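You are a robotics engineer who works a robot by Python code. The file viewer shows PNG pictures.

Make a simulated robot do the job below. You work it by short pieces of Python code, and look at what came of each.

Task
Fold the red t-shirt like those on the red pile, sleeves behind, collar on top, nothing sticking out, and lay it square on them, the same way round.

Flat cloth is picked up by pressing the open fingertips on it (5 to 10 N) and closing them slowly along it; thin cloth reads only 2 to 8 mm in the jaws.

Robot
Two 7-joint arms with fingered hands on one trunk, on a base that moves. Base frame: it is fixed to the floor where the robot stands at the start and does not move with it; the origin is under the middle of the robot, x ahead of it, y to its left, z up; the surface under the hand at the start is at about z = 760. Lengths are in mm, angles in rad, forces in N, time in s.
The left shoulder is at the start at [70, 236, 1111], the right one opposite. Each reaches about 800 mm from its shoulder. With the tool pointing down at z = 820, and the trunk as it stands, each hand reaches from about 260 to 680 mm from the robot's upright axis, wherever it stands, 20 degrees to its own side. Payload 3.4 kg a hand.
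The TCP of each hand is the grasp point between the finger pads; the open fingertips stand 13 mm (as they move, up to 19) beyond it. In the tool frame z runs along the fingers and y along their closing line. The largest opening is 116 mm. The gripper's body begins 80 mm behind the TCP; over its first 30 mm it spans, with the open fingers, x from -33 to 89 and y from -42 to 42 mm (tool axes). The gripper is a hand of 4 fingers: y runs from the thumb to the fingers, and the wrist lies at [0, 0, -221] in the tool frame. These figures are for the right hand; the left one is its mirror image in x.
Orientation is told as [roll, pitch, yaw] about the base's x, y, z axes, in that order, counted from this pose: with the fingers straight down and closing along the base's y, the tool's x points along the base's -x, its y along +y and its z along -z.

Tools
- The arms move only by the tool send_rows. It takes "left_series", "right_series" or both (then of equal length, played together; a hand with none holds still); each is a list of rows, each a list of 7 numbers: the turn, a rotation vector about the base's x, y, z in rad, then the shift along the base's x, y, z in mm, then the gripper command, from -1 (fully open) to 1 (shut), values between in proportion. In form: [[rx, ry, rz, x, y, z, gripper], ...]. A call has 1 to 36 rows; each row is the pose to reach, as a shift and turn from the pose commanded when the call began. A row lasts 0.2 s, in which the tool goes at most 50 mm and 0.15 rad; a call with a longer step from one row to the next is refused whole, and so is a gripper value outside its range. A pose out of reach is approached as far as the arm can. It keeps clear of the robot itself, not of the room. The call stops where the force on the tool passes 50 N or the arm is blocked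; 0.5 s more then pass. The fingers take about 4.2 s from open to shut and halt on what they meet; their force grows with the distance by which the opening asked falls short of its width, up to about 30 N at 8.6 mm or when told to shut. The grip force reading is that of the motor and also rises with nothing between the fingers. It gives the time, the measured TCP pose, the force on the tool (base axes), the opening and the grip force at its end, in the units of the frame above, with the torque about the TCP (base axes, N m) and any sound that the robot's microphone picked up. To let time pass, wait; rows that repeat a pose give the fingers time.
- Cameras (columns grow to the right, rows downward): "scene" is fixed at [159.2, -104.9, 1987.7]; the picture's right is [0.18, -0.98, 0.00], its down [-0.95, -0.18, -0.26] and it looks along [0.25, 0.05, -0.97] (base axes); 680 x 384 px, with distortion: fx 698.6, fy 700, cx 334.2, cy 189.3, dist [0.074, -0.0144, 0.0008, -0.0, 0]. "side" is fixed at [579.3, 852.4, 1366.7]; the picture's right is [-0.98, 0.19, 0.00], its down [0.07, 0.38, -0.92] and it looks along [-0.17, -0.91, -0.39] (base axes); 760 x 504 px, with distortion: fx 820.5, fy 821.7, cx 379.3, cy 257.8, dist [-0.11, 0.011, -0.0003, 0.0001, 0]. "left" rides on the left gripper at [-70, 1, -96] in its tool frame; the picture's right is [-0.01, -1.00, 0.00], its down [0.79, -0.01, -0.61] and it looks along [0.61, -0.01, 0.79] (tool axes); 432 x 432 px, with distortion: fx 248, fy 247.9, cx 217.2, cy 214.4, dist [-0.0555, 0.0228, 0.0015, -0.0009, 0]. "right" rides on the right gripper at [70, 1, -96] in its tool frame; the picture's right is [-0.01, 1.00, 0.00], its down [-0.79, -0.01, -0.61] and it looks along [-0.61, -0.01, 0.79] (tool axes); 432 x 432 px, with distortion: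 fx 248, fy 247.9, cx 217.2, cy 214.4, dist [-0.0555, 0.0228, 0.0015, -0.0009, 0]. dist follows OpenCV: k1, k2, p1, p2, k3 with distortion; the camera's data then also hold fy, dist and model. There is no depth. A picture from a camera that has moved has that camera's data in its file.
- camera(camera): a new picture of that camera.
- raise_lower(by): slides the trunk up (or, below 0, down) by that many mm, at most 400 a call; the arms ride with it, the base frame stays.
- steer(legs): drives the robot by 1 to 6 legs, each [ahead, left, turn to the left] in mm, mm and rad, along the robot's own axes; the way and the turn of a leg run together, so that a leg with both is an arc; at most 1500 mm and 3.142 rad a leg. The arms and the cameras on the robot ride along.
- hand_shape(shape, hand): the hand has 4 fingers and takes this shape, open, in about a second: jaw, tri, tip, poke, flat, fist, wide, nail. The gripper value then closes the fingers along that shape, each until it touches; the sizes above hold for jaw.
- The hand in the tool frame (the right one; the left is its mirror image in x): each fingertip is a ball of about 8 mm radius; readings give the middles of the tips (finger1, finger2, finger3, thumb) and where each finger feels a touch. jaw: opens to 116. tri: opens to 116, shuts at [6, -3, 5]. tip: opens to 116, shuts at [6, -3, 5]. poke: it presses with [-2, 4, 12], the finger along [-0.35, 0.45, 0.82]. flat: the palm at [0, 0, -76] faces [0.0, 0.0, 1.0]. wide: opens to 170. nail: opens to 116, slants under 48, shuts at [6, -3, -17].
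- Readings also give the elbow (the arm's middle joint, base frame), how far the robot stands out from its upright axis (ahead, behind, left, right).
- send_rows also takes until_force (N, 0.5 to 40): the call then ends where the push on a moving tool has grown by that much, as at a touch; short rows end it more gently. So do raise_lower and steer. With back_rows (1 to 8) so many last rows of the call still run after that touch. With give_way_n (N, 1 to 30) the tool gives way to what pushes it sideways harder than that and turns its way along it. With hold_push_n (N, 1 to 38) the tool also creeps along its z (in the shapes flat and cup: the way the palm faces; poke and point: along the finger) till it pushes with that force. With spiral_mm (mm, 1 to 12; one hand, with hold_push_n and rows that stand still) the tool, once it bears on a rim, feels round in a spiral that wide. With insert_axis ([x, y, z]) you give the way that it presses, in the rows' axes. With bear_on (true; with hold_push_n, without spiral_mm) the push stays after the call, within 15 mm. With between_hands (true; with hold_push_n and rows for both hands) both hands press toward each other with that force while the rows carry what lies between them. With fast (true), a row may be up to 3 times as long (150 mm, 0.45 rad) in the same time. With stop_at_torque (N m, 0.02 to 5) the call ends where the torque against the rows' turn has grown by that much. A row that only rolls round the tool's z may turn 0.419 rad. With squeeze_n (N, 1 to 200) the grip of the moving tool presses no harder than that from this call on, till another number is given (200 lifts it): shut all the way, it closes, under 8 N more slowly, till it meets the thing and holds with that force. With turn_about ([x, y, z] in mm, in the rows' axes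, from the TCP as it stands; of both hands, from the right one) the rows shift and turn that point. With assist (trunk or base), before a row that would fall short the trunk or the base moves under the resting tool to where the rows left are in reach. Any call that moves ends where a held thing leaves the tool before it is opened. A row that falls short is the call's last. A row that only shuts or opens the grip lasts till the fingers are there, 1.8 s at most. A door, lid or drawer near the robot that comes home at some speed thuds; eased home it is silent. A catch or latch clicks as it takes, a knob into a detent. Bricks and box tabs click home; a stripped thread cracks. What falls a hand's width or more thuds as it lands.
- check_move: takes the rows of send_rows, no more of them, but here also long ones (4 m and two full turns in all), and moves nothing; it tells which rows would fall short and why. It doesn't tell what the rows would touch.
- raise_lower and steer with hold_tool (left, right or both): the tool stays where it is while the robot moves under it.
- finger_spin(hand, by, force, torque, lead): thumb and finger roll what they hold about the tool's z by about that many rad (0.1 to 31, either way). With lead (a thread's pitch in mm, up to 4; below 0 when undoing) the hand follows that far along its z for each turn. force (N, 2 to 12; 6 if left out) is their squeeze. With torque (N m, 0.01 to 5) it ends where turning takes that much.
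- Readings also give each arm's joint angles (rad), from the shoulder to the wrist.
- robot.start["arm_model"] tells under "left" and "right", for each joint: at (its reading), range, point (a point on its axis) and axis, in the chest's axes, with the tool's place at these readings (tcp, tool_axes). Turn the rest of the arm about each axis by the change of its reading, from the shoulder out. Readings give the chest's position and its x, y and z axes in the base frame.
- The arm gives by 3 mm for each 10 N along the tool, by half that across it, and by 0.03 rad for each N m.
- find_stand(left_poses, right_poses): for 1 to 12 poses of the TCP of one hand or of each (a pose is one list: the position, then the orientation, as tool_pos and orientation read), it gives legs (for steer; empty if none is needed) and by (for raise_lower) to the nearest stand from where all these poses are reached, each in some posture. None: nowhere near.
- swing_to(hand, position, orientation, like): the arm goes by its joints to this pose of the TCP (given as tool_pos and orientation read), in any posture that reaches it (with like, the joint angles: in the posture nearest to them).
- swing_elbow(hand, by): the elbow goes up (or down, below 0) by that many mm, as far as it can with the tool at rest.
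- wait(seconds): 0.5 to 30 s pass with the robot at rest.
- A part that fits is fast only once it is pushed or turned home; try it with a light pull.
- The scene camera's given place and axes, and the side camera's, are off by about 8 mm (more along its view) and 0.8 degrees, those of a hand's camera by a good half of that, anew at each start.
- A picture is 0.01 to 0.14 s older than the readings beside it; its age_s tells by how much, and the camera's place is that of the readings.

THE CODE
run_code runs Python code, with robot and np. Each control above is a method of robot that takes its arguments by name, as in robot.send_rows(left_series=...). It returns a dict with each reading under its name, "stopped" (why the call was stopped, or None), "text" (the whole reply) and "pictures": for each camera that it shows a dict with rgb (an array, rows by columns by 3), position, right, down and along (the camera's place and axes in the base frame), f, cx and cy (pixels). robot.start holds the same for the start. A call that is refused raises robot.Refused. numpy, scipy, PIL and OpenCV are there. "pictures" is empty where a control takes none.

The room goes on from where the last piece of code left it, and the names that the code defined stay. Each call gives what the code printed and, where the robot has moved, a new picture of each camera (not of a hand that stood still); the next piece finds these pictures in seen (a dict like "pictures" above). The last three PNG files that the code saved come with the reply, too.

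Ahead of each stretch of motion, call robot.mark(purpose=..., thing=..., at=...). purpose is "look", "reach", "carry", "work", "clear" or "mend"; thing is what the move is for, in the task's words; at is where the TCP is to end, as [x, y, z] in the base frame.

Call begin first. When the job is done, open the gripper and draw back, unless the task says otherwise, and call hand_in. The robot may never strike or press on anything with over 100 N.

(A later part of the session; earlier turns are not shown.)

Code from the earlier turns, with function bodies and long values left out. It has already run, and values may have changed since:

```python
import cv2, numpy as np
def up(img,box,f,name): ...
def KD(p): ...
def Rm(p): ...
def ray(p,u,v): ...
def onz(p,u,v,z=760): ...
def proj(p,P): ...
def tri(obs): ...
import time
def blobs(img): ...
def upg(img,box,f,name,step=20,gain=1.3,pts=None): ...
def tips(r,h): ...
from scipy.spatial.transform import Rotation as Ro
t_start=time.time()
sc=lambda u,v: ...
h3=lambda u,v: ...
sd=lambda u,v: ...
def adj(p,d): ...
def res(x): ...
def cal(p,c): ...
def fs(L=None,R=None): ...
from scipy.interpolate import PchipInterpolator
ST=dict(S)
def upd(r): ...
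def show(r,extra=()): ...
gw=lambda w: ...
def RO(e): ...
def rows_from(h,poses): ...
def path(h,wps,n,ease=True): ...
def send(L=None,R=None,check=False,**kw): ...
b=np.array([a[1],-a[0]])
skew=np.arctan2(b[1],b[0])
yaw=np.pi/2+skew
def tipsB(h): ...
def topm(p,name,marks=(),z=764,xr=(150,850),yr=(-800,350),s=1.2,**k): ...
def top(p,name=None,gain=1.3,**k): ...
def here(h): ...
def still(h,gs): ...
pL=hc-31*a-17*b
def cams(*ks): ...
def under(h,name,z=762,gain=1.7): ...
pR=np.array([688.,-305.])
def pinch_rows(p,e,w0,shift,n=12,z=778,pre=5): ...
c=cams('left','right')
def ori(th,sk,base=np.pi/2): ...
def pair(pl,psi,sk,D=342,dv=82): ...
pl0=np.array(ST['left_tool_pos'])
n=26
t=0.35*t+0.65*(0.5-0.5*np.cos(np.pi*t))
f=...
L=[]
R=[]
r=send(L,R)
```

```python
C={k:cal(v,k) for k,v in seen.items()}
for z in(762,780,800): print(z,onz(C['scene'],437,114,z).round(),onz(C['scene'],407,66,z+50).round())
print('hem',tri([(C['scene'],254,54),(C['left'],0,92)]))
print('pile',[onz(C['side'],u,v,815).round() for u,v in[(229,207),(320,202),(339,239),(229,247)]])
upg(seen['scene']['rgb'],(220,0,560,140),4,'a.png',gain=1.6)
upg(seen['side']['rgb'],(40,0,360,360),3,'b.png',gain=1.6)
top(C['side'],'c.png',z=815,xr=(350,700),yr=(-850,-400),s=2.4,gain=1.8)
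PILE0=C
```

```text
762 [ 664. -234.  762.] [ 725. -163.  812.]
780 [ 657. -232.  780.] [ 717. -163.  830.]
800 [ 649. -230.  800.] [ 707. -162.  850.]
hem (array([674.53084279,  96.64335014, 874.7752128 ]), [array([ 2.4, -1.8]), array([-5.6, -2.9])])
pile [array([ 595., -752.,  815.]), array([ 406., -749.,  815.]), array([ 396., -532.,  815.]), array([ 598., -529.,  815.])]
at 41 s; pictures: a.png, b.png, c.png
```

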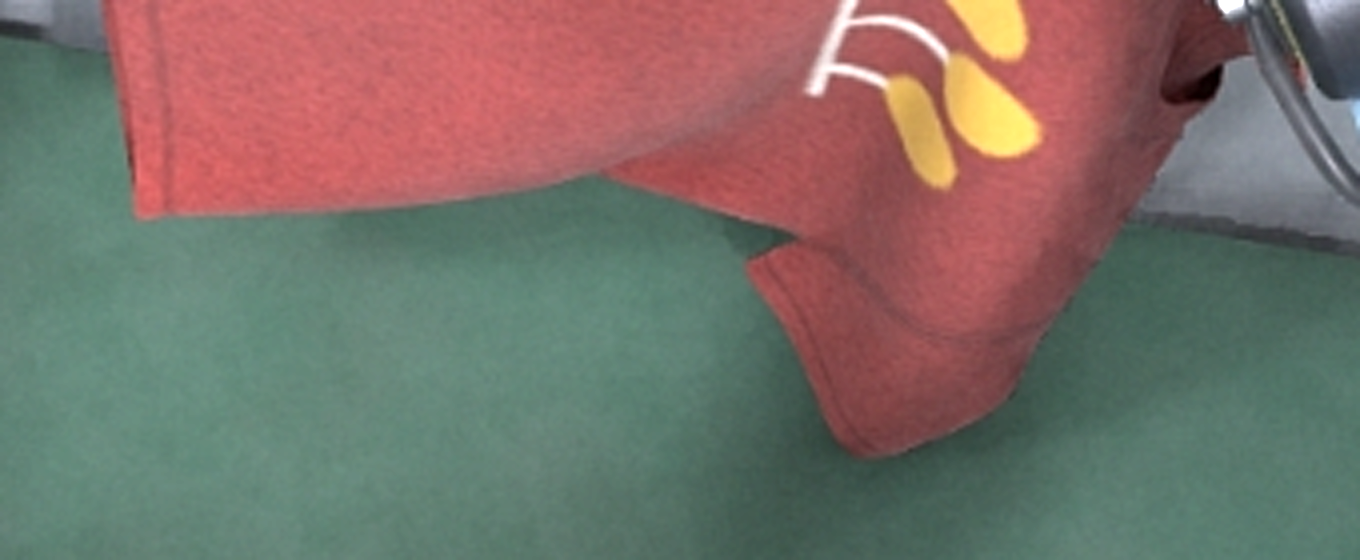

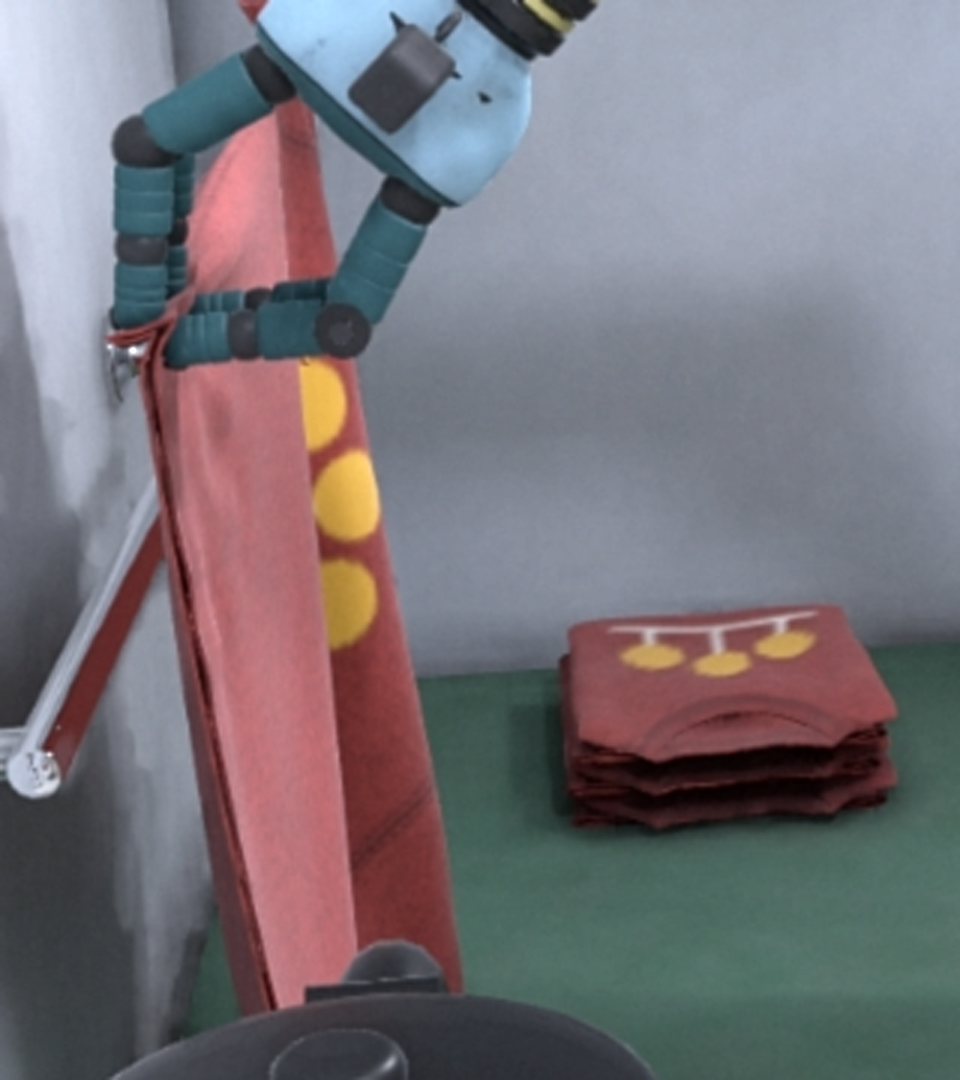

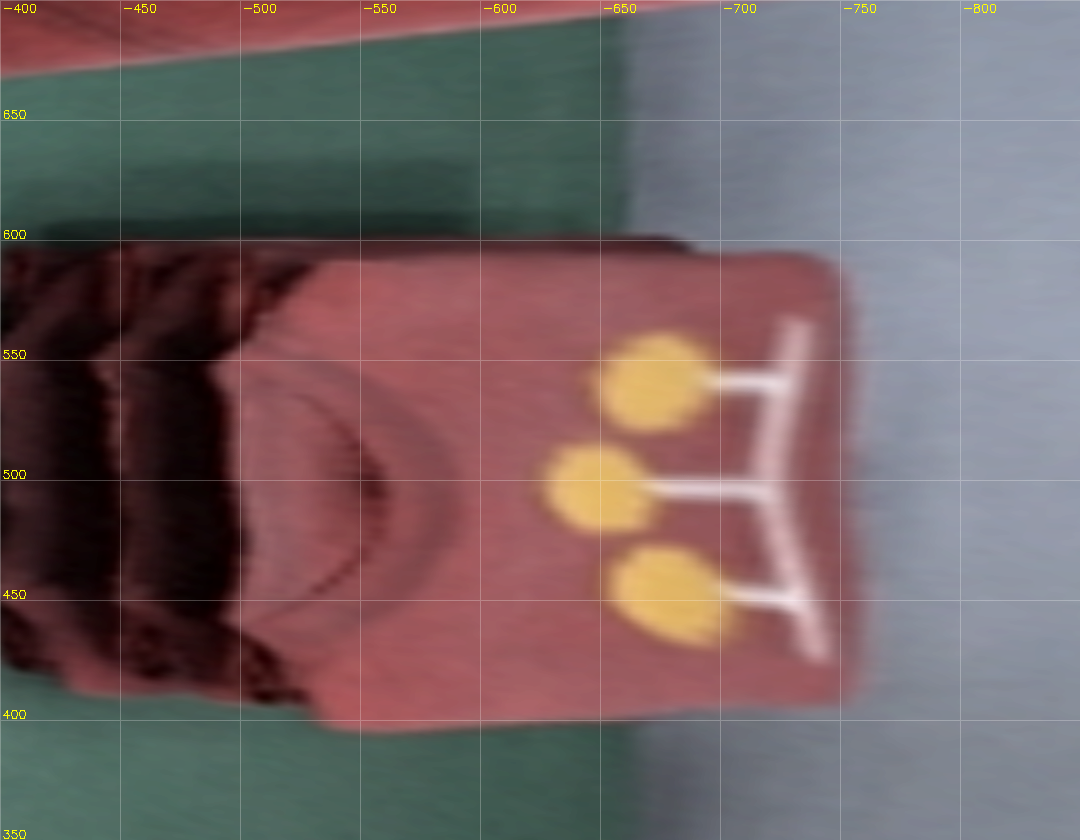

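```python
def run_pair(keys,ts,n,ease=.5,**kw):
    """keys: x,y,z of left, tilt, skew, psi, D, dv"""
    t=np.arange(1,n+1)/n;t=(1-ease)*t+ease*(0.5-0.5*np.cos(np.pi*t))
    Q=PchipInterpolator(ts,np.array(keys,float),axis=0)(t)
    L=[(q[:3],ori(q[3],q[4]),1.) for q in Q];R=[(pair(q[:3],q[5],q[4],q[6],q[7]),ori(q[3],q[4]),1.) for q in Q]
    return L,R
h=np.pi/2
L,R=run_pair([[702.3,74.8,1206,.8,-.04,h,341,82],[655,76,1180,.8,-.04,h,342,82],[540,81,1085,.7,-.04,h+.05,344,82],[420,86,975,.45,-.04,h+.1,344,82]],[0,.17,.58,1],20)
r=send(L,R)
```

```text
stopped: None t 46.8
  left [467.1, 83.8, 1018.5] [-0.56, -0.002, 1.525] F [-0.1, -0.4, 0.1] w 11.6 gf 29.8 elb [254.0, 377.0, 1241.0]
  right [441.7, -259.8, 1097.0] [-0.56, 0.0, 1.532] F [1.6, -0.1, -0.2] w 11.3 gf 29.6 elb [237.0, -542.0, 1229.0]
at 47 s; pictures: scene, right, left, side
```

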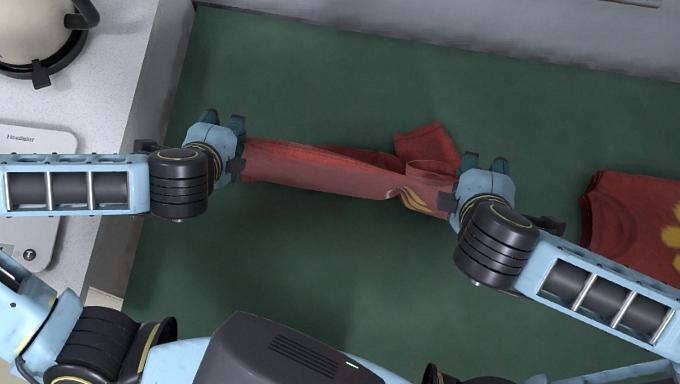

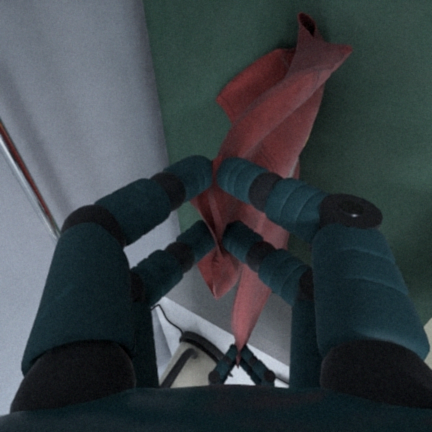

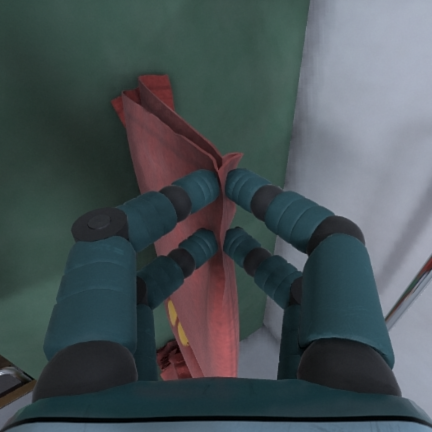

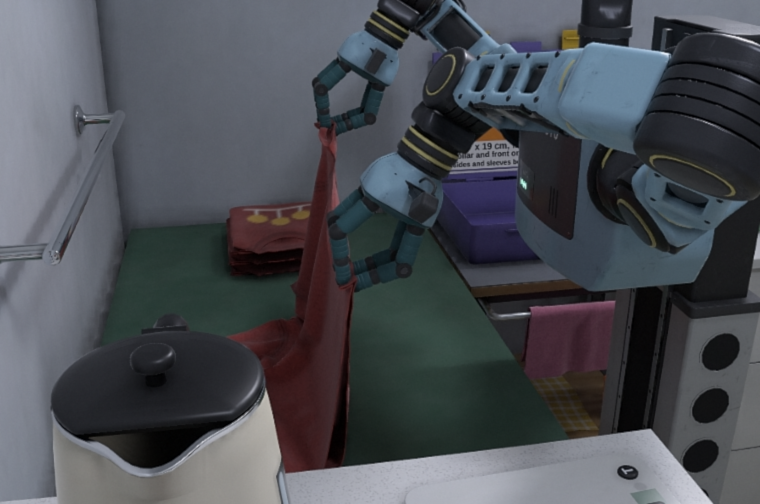

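```python
print(r['text'])
C={k:cal(v,k) for k,v in seen.items()}
topm(C['scene'],'a.png',xr=(250,800),yr=(-450,200),s=2,gain=1.6)
upg(seen['left']['rgb'],(60,40,300,280),4,'b.png',gain=1.8);upg(seen['right']['rgb'],(160,0,400,240),4,'c.png',gain=2.2)
```

```text
clock: 46.8
left_tool_pos: [467.1, 83.8, 1018.5]
left_orientation: [-0.56, -0.002, 1.525]
left_contact_force: [-0.1, -0.4, 0.1]
left_ft_torque: [0.01, 0.01, 0.04]
left_width: 11.6
left_grasp_force: 29.8
left_shape: jaw
left_fingertips: [[-19.3, 5.5, 1.2], [19.0, 7.0, 1.9], [19.1, -10.2, 2.8], [-19.0, -10.5, 2.6]]
left_joint angles: [2.531, 0.998, -2.07, 2.513, -1.571, 1.285, 1.421]
left_elbow: [254.0, 377.0, 1241.0]
left hand out of reach, approached as far as the arm can: row 16 (row 16: joint 4 at its end (1 is at the shoulder); short by 6.0 mm and 0.0 rad)
right_tool_pos: [441.7, -259.8, 1097.0]
right_orientation: [-0.56, 0.0, 1.532]
right_contact_force: [1.6, -0.1, -0.2]
right_ft_torque: [0.1, 0.22, 0.03]
right_width: 11.3
right_grasp_force: 29.6
right_shape: jaw
right_fingertips: [[19.1, 5.7, 1.3], [-18.6, 6.4, 2.0], [-18.9, -9.2, 1.4], [19.4, -9.8, 2.4]]
right_joint angles: [2.515, 1.101, -1.735, 2.438, -1.328, 1.576, 1.354]
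right_elbow: [237.0, -542.0, 1229.0]
left joints allow a turn about the tool's z of: [4.363, -1.571]
right joints allow a turn about the tool's z of: [1.571, -4.363]
trunk travel left (down, up): [-618.0, 322.0]
robot x, y, heading: [74.3, -78.0, 0.001]
stands out: [420.0, 260.0, 520.0, 530.0]
chest position: [77.8, -75.5, 1110.4]
chest axes: [[1.0, 0.0001, -0.0017], [-0.0001, 1.0, 0.0002], [0.0017, -0.0002, 1.0]]
at 47 s; pictures: a.png, b.png, c.png
```

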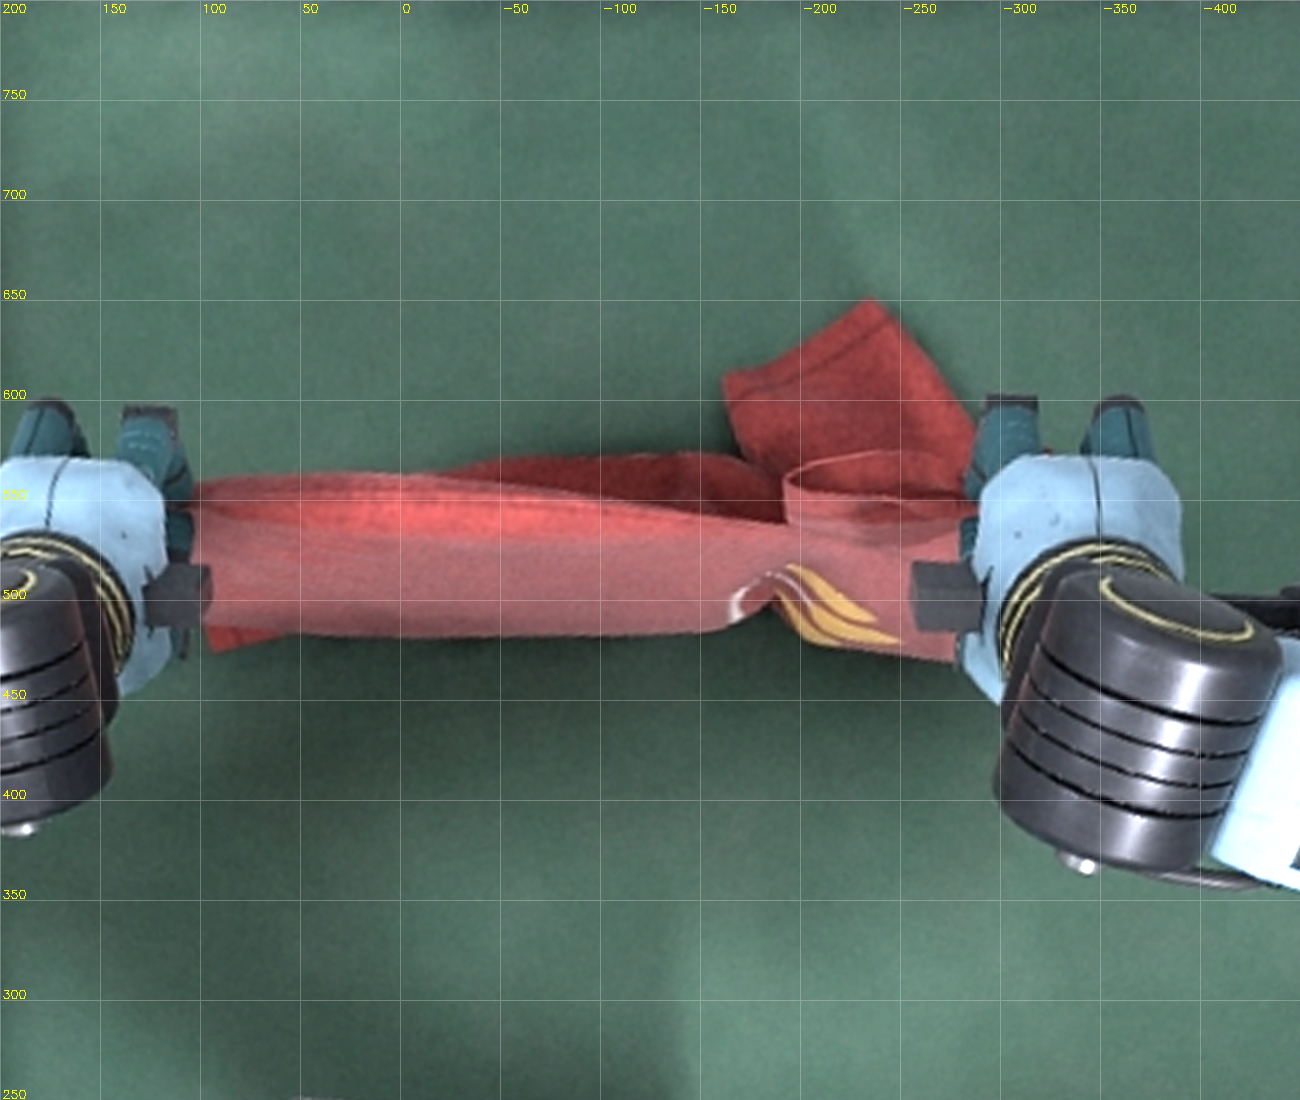

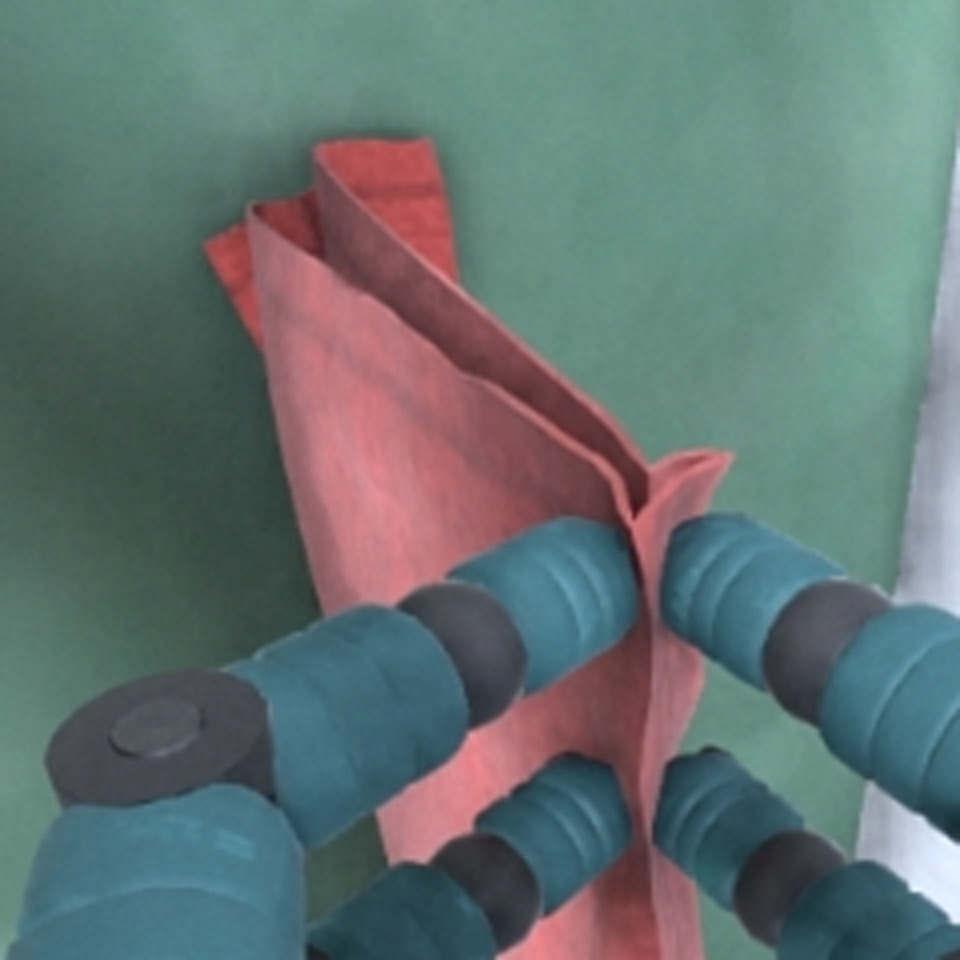

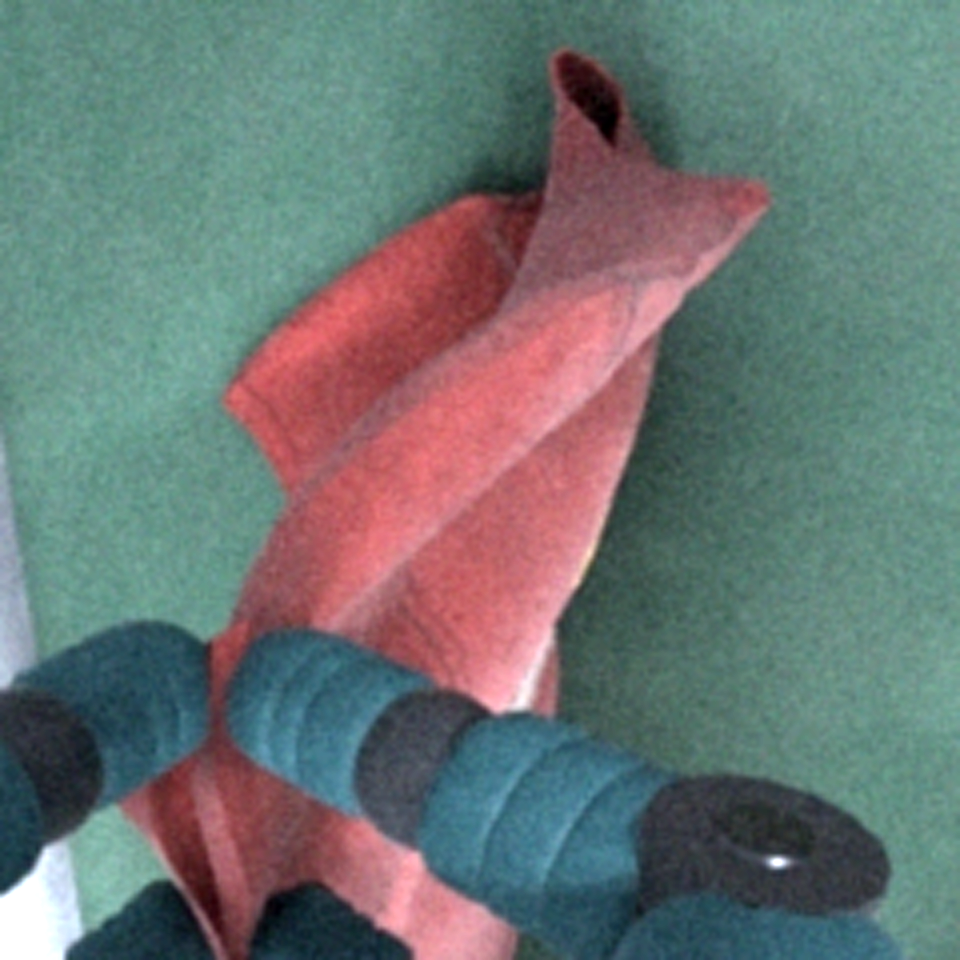

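```python
robot.mark(purpose='work',thing='red t-shirt',at=[402,84,1018])
r=upd(robot.steer(legs=[[-65,0,0]]));show(r);print(r['robot x, y, heading'])
```

```text
stopped: None t 48.6
  left [402.7, 83.6, 1018.0] [-0.559, -0.002, 1.524] F [-0.1, -0.3, 0.7] w 11.6 gf 30.2 elb [189.0, 377.0, 1241.0]
  right [377.5, -259.3, 1096.1] [-0.557, 0.0, 1.532] F [0.8, -0.2, -0.6] w 11.3 gf 30.3 elb [172.0, -542.0, 1229.0]
[9.4, -71.8, 0.001]
at 49 s; pictures: scene, right, left, side
```

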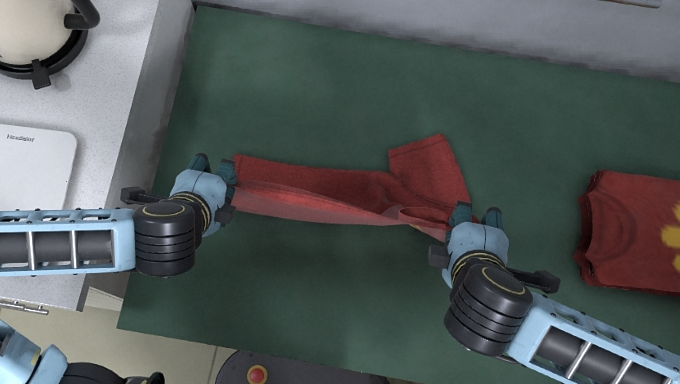

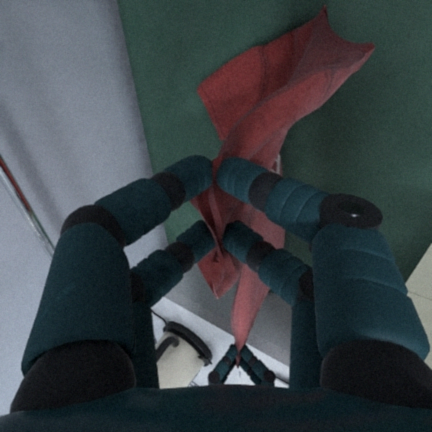

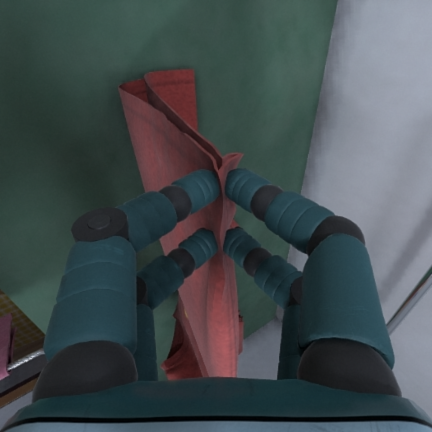

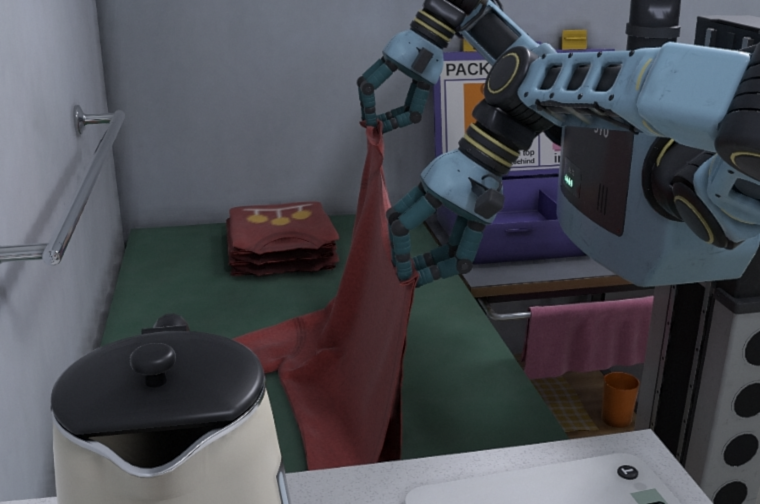

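```python
C={k:cal(v,k) for k,v in seen.items()}
topm(C['scene'],'a.png',xr=(250,800),yr=(-450,200),s=2,gain=1.6)
print([onz(C['scene'],u,v,762).round() for u,v in[(235,155),(391,173),(388,150),(441,133)]],onz(C['left'],194,69,762).round())
upg(seen['left']['rgb'],(60,40,300,280),4,'b.png',gain=1.8);upg(seen['right']['rgb'],(160,0,400,240),4,'c.png',gain=2.2)
```

```text
[array([521., 116., 762.]), array([ 537., -168.,  762.]), array([ 580., -156.,  762.]), array([ 629., -247.,  762.])] [526. 109. 762.]
at 49 s; pictures: a.png, b.png, c.png
```

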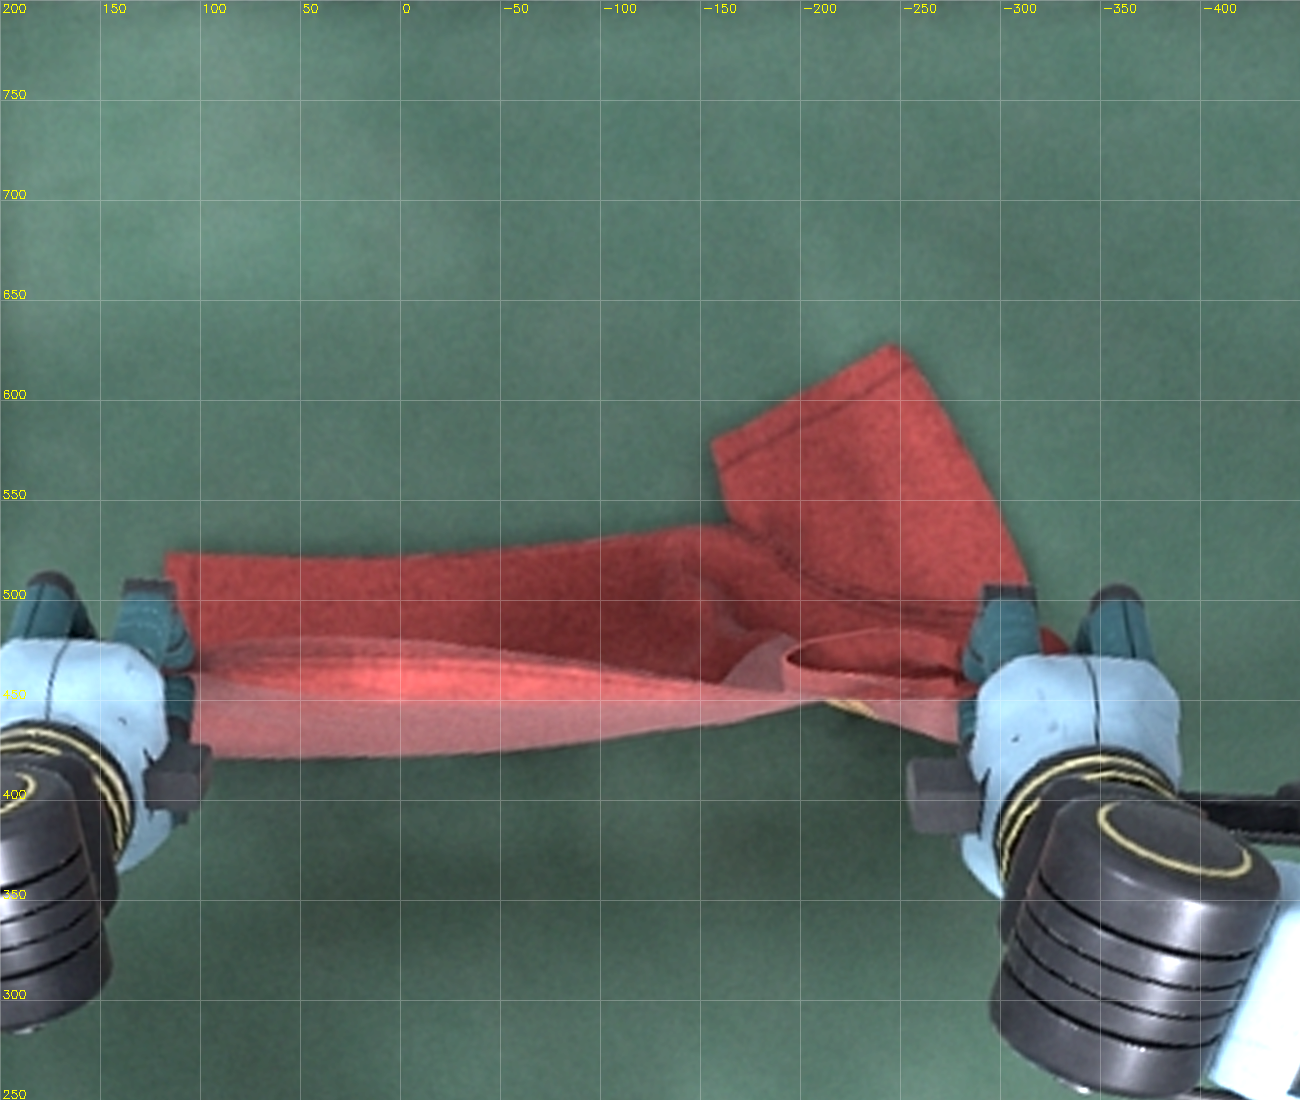

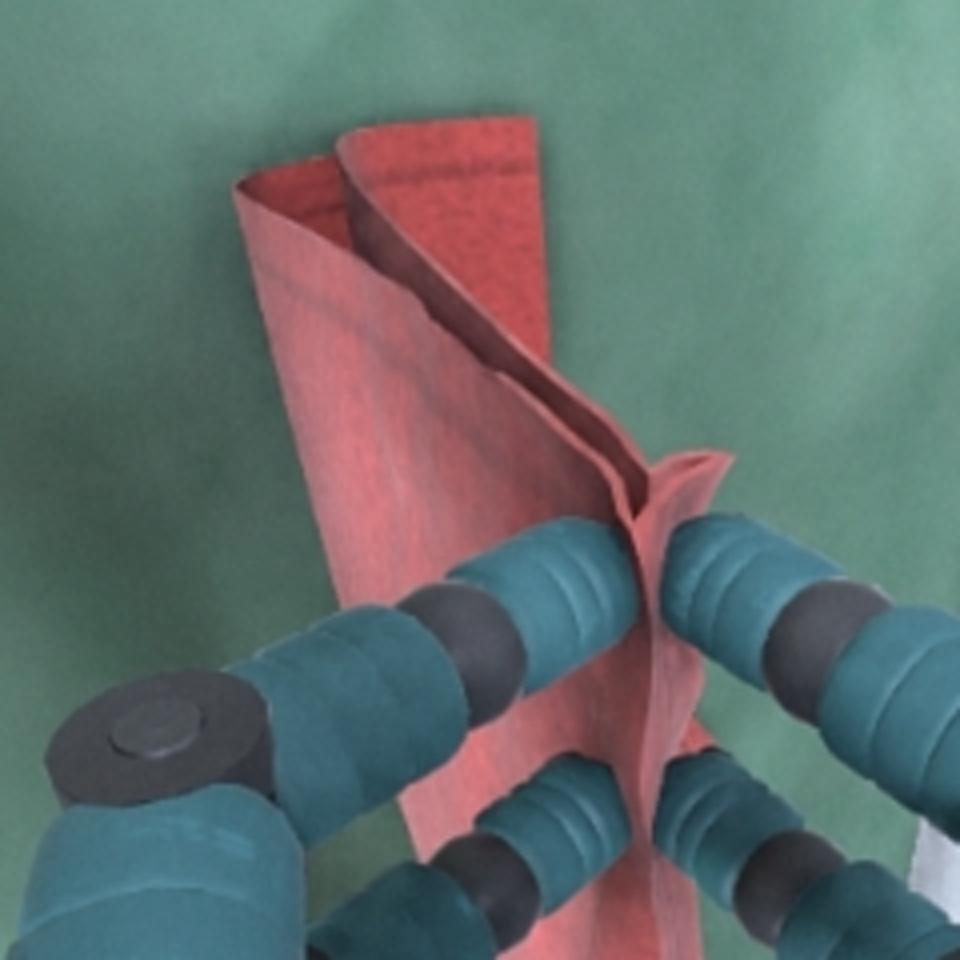

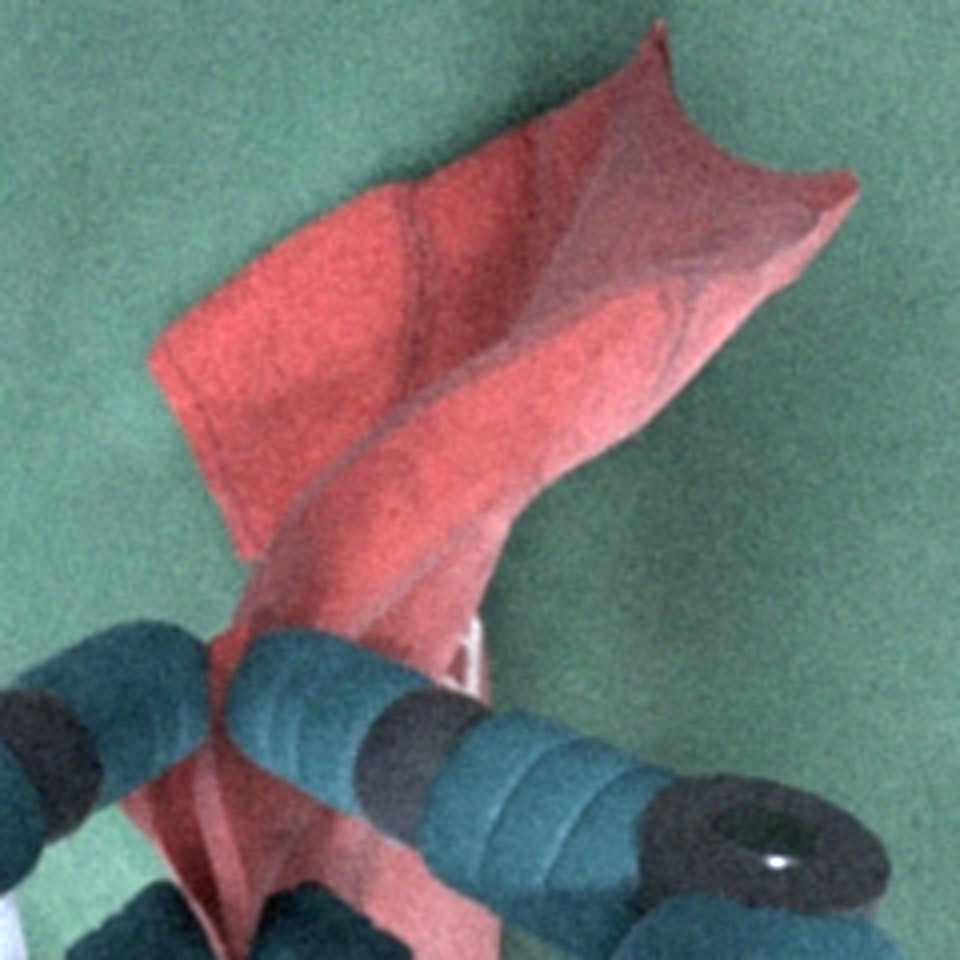

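```python
L,R=run_pair([[402.7,83.6,1018,.56,-.047,h+.11,344,80],[340,84,950,.15,-.03,h+.08,345,81],[285,84,875,-.2,-.01,h+.04,346,82],[250,84,826,-.38,0.005,h,346,82]],[0,.38,.75,1],15)
k=dict(left_series=rows_from('left',L),right_series=rows_from('right',R))
tx=robot.check_move(**k)['text'];print(tx)
if 'every row is in reach' in tx:
    robot.mark(purpose='work',thing='red t-shirt',at=[250,84,826]);r=send(L,R)
```

```text
every row is in reach
left fingertips at the last pose, as now bent (base frame): [[243.0, 103.0, 828.0], [242.0, 65.0, 827.0], [257.0, 65.0, 820.0], [257.0, 103.0, 820.0]]
right fingertips at the last pose, as now bent (base frame): [[245.0, -281.0, 909.0], [243.0, -243.0, 909.0], [258.0, -243.0, 903.0], [259.0, -281.0, 902.0]]
stopped: None t 54.4
  left [248.4, 84.0, 826.3] [0.379, 0.004, 1.579] F [-0.1, 0.0, -0.6] w 11.2 gf 30.1 elb [267.0, 358.0, 1156.0]
  right [249.9, -262.2, 908.4] [0.379, 0.0, 1.578] F [-0.6, 0.6, 0.7] w 11.3 gf 29.9 elb [220.0, -541.0, 1169.0]
at 54 s; pictures: scene, right, left, side
```

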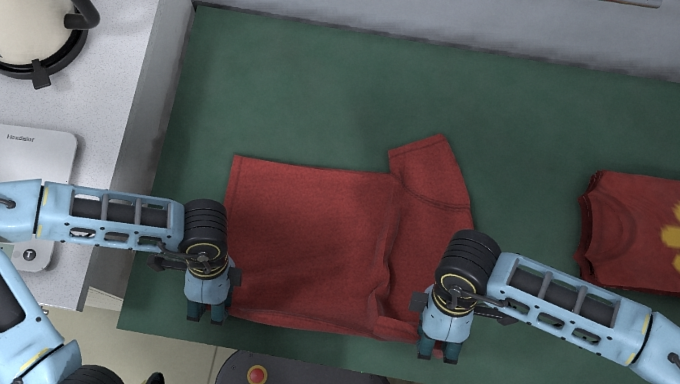

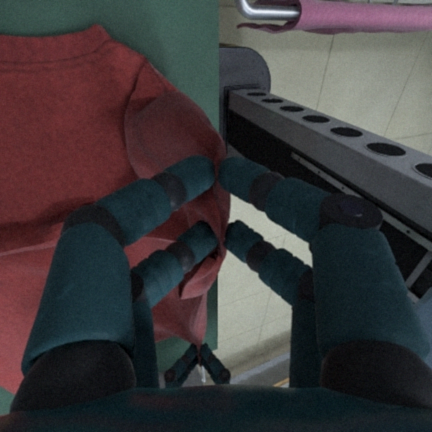

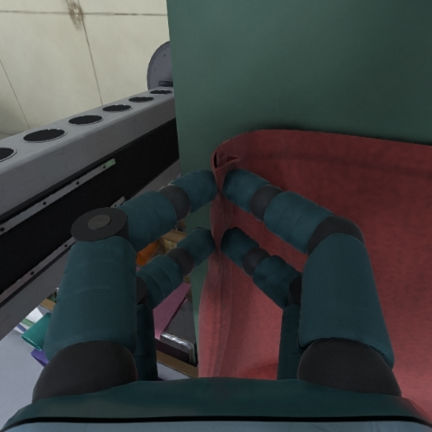

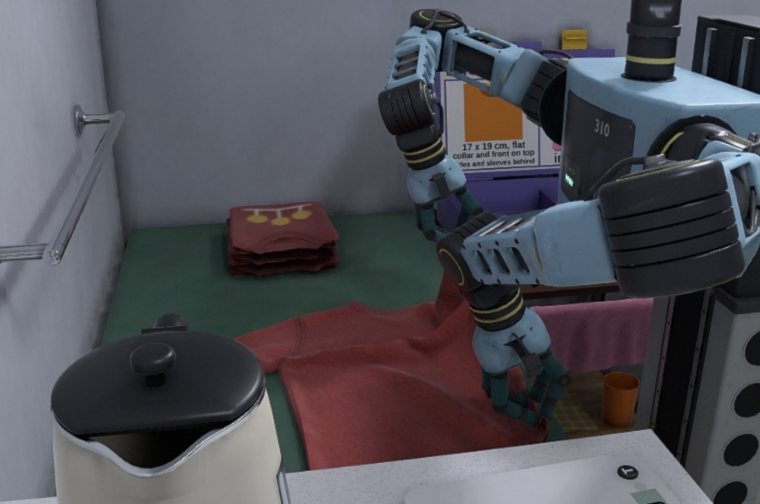

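```python
C={k:cal(v,k) for k,v in seen.items()}
topm(C['scene'],'a.png',xr=(150,700),yr=(-450,200),s=2,gain=1.7)
topm(C['right'],'b.png',xr=(150,700),yr=(-450,200),s=2,gain=2.2)
upg(seen['side']['rgb'],(220,240,600,480),3,'c.png',gain=1.8)
print('collar',onz(C['right'],101,25,762).round(),'hem',onz(C['left'],431,146,762).round(),onz(C['left'],270,129,762).round())
```

```text
collar [ 281. -337.  762.] hem [345. 112. 762.] [258. 108. 762.]
at 54 s; pictures: a.png, b.png, c.png
```

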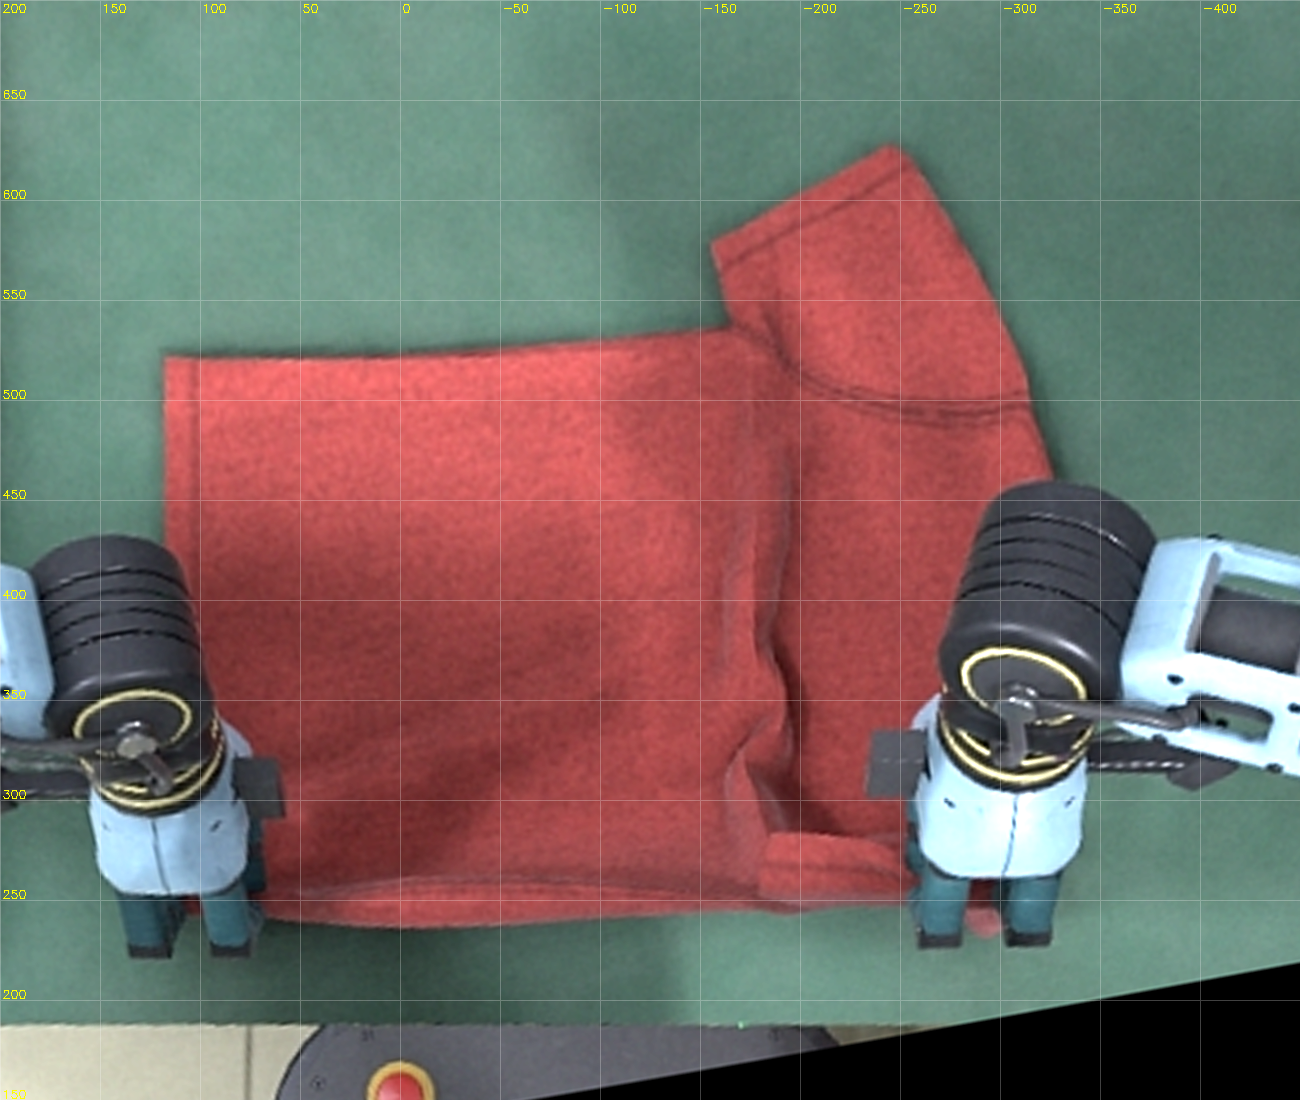

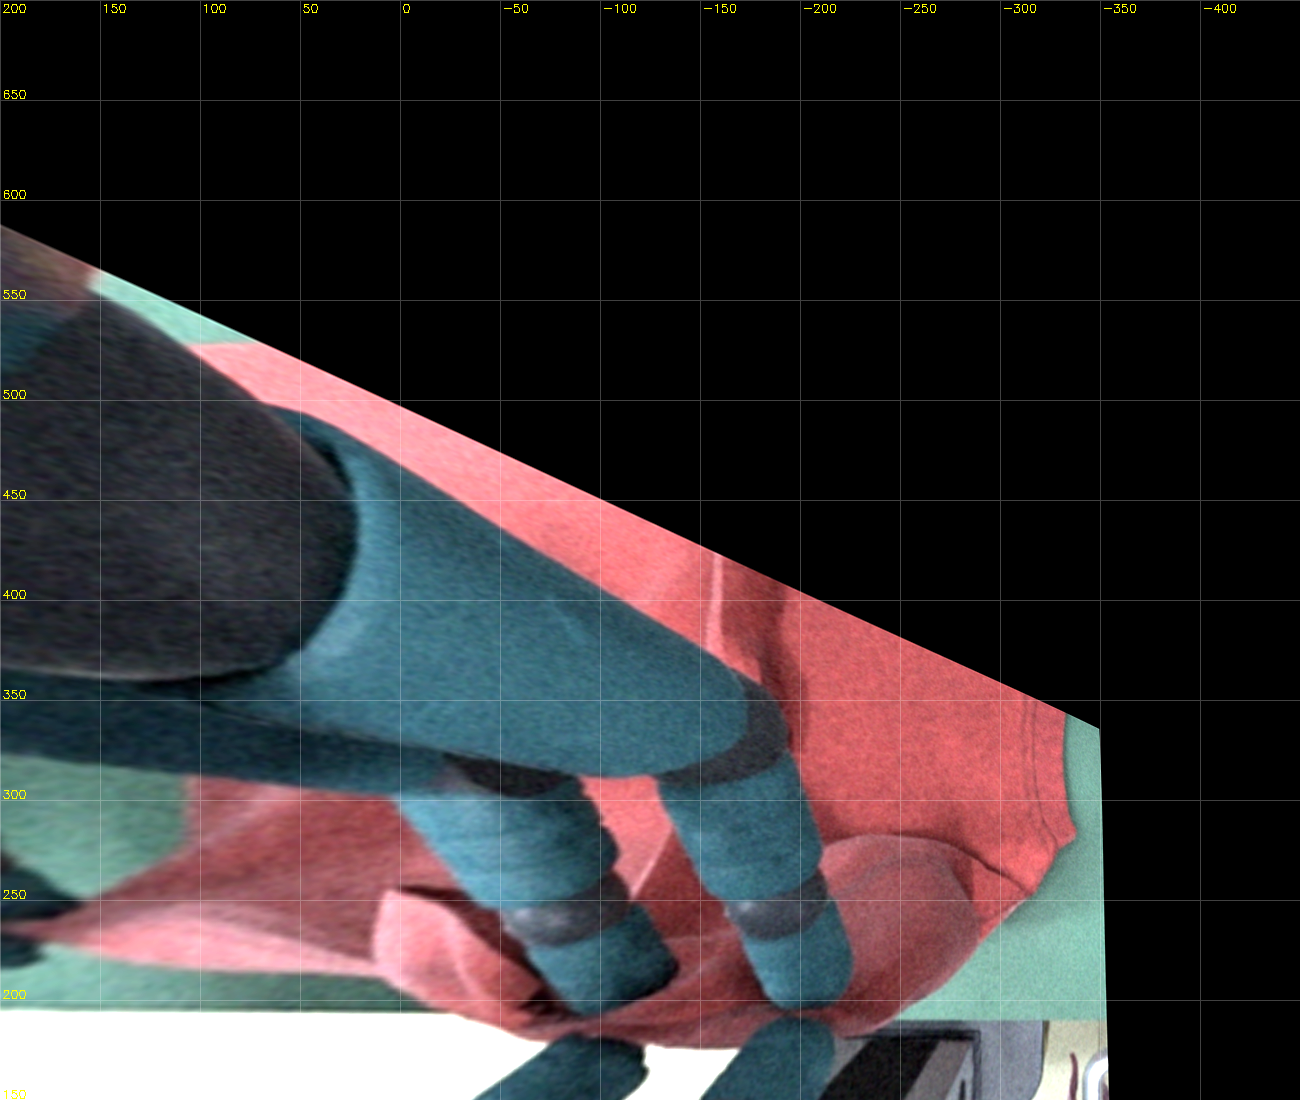

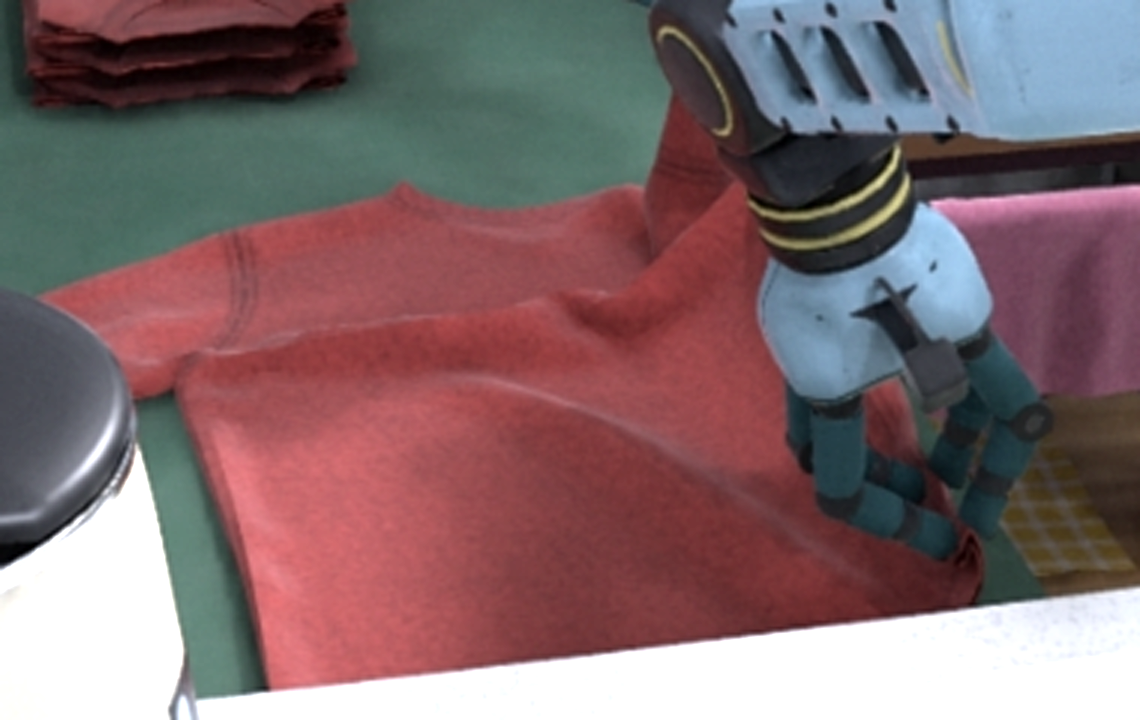

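```python
L,R=run_pair([[248.4,84,826.3,-.38,.005,h,346,82],[262,112,816,-.36,-.045,h,344,84],[282,138,812,-.33,-.09,h,341,86]],[0,.5,1],7)
k=dict(left_series=rows_from('left',L),right_series=rows_from('right',R))
tx=robot.check_move(**k)['text'];print(tx)
if 'every row is in reach' in tx:
    robot.mark(purpose='work',thing='red t-shirt',at=[282,138,812]);r=send(L,R)
C=cams('scene','right')
topm(C['scene'],'a.png',xr=(150,700),yr=(-450,200),s=2,gain=1.7)
```

```text
every row is in reach
left fingertips at the last pose, as now bent (base frame): [[277.0, 157.0, 813.0], [272.0, 119.0, 812.0], [288.0, 118.0, 806.0], [293.0, 156.0, 807.0]]
right fingertips at the last pose, as now bent (base frame): [[244.0, -220.0, 898.0], [245.0, -182.0, 898.0], [261.0, -183.0, 893.0], [259.0, -221.0, 892.0]]
stopped: None t 59.2
  left [282.6, 137.4, 811.7] [0.332, -0.007, 1.477] F [-0.8, -0.5, -0.6] w 11.2 gf 29.8 elb [235.0, 387.0, 1133.0]
  right [252.3, -201.9, 897.6] [0.332, 0.0, 1.478] F [-0.9, 0.6, 1.0] w 11.3 gf 29.8 elb [267.0, -498.0, 1189.0]
at 59 s; pictures: scene, right, left, side, a.png
```

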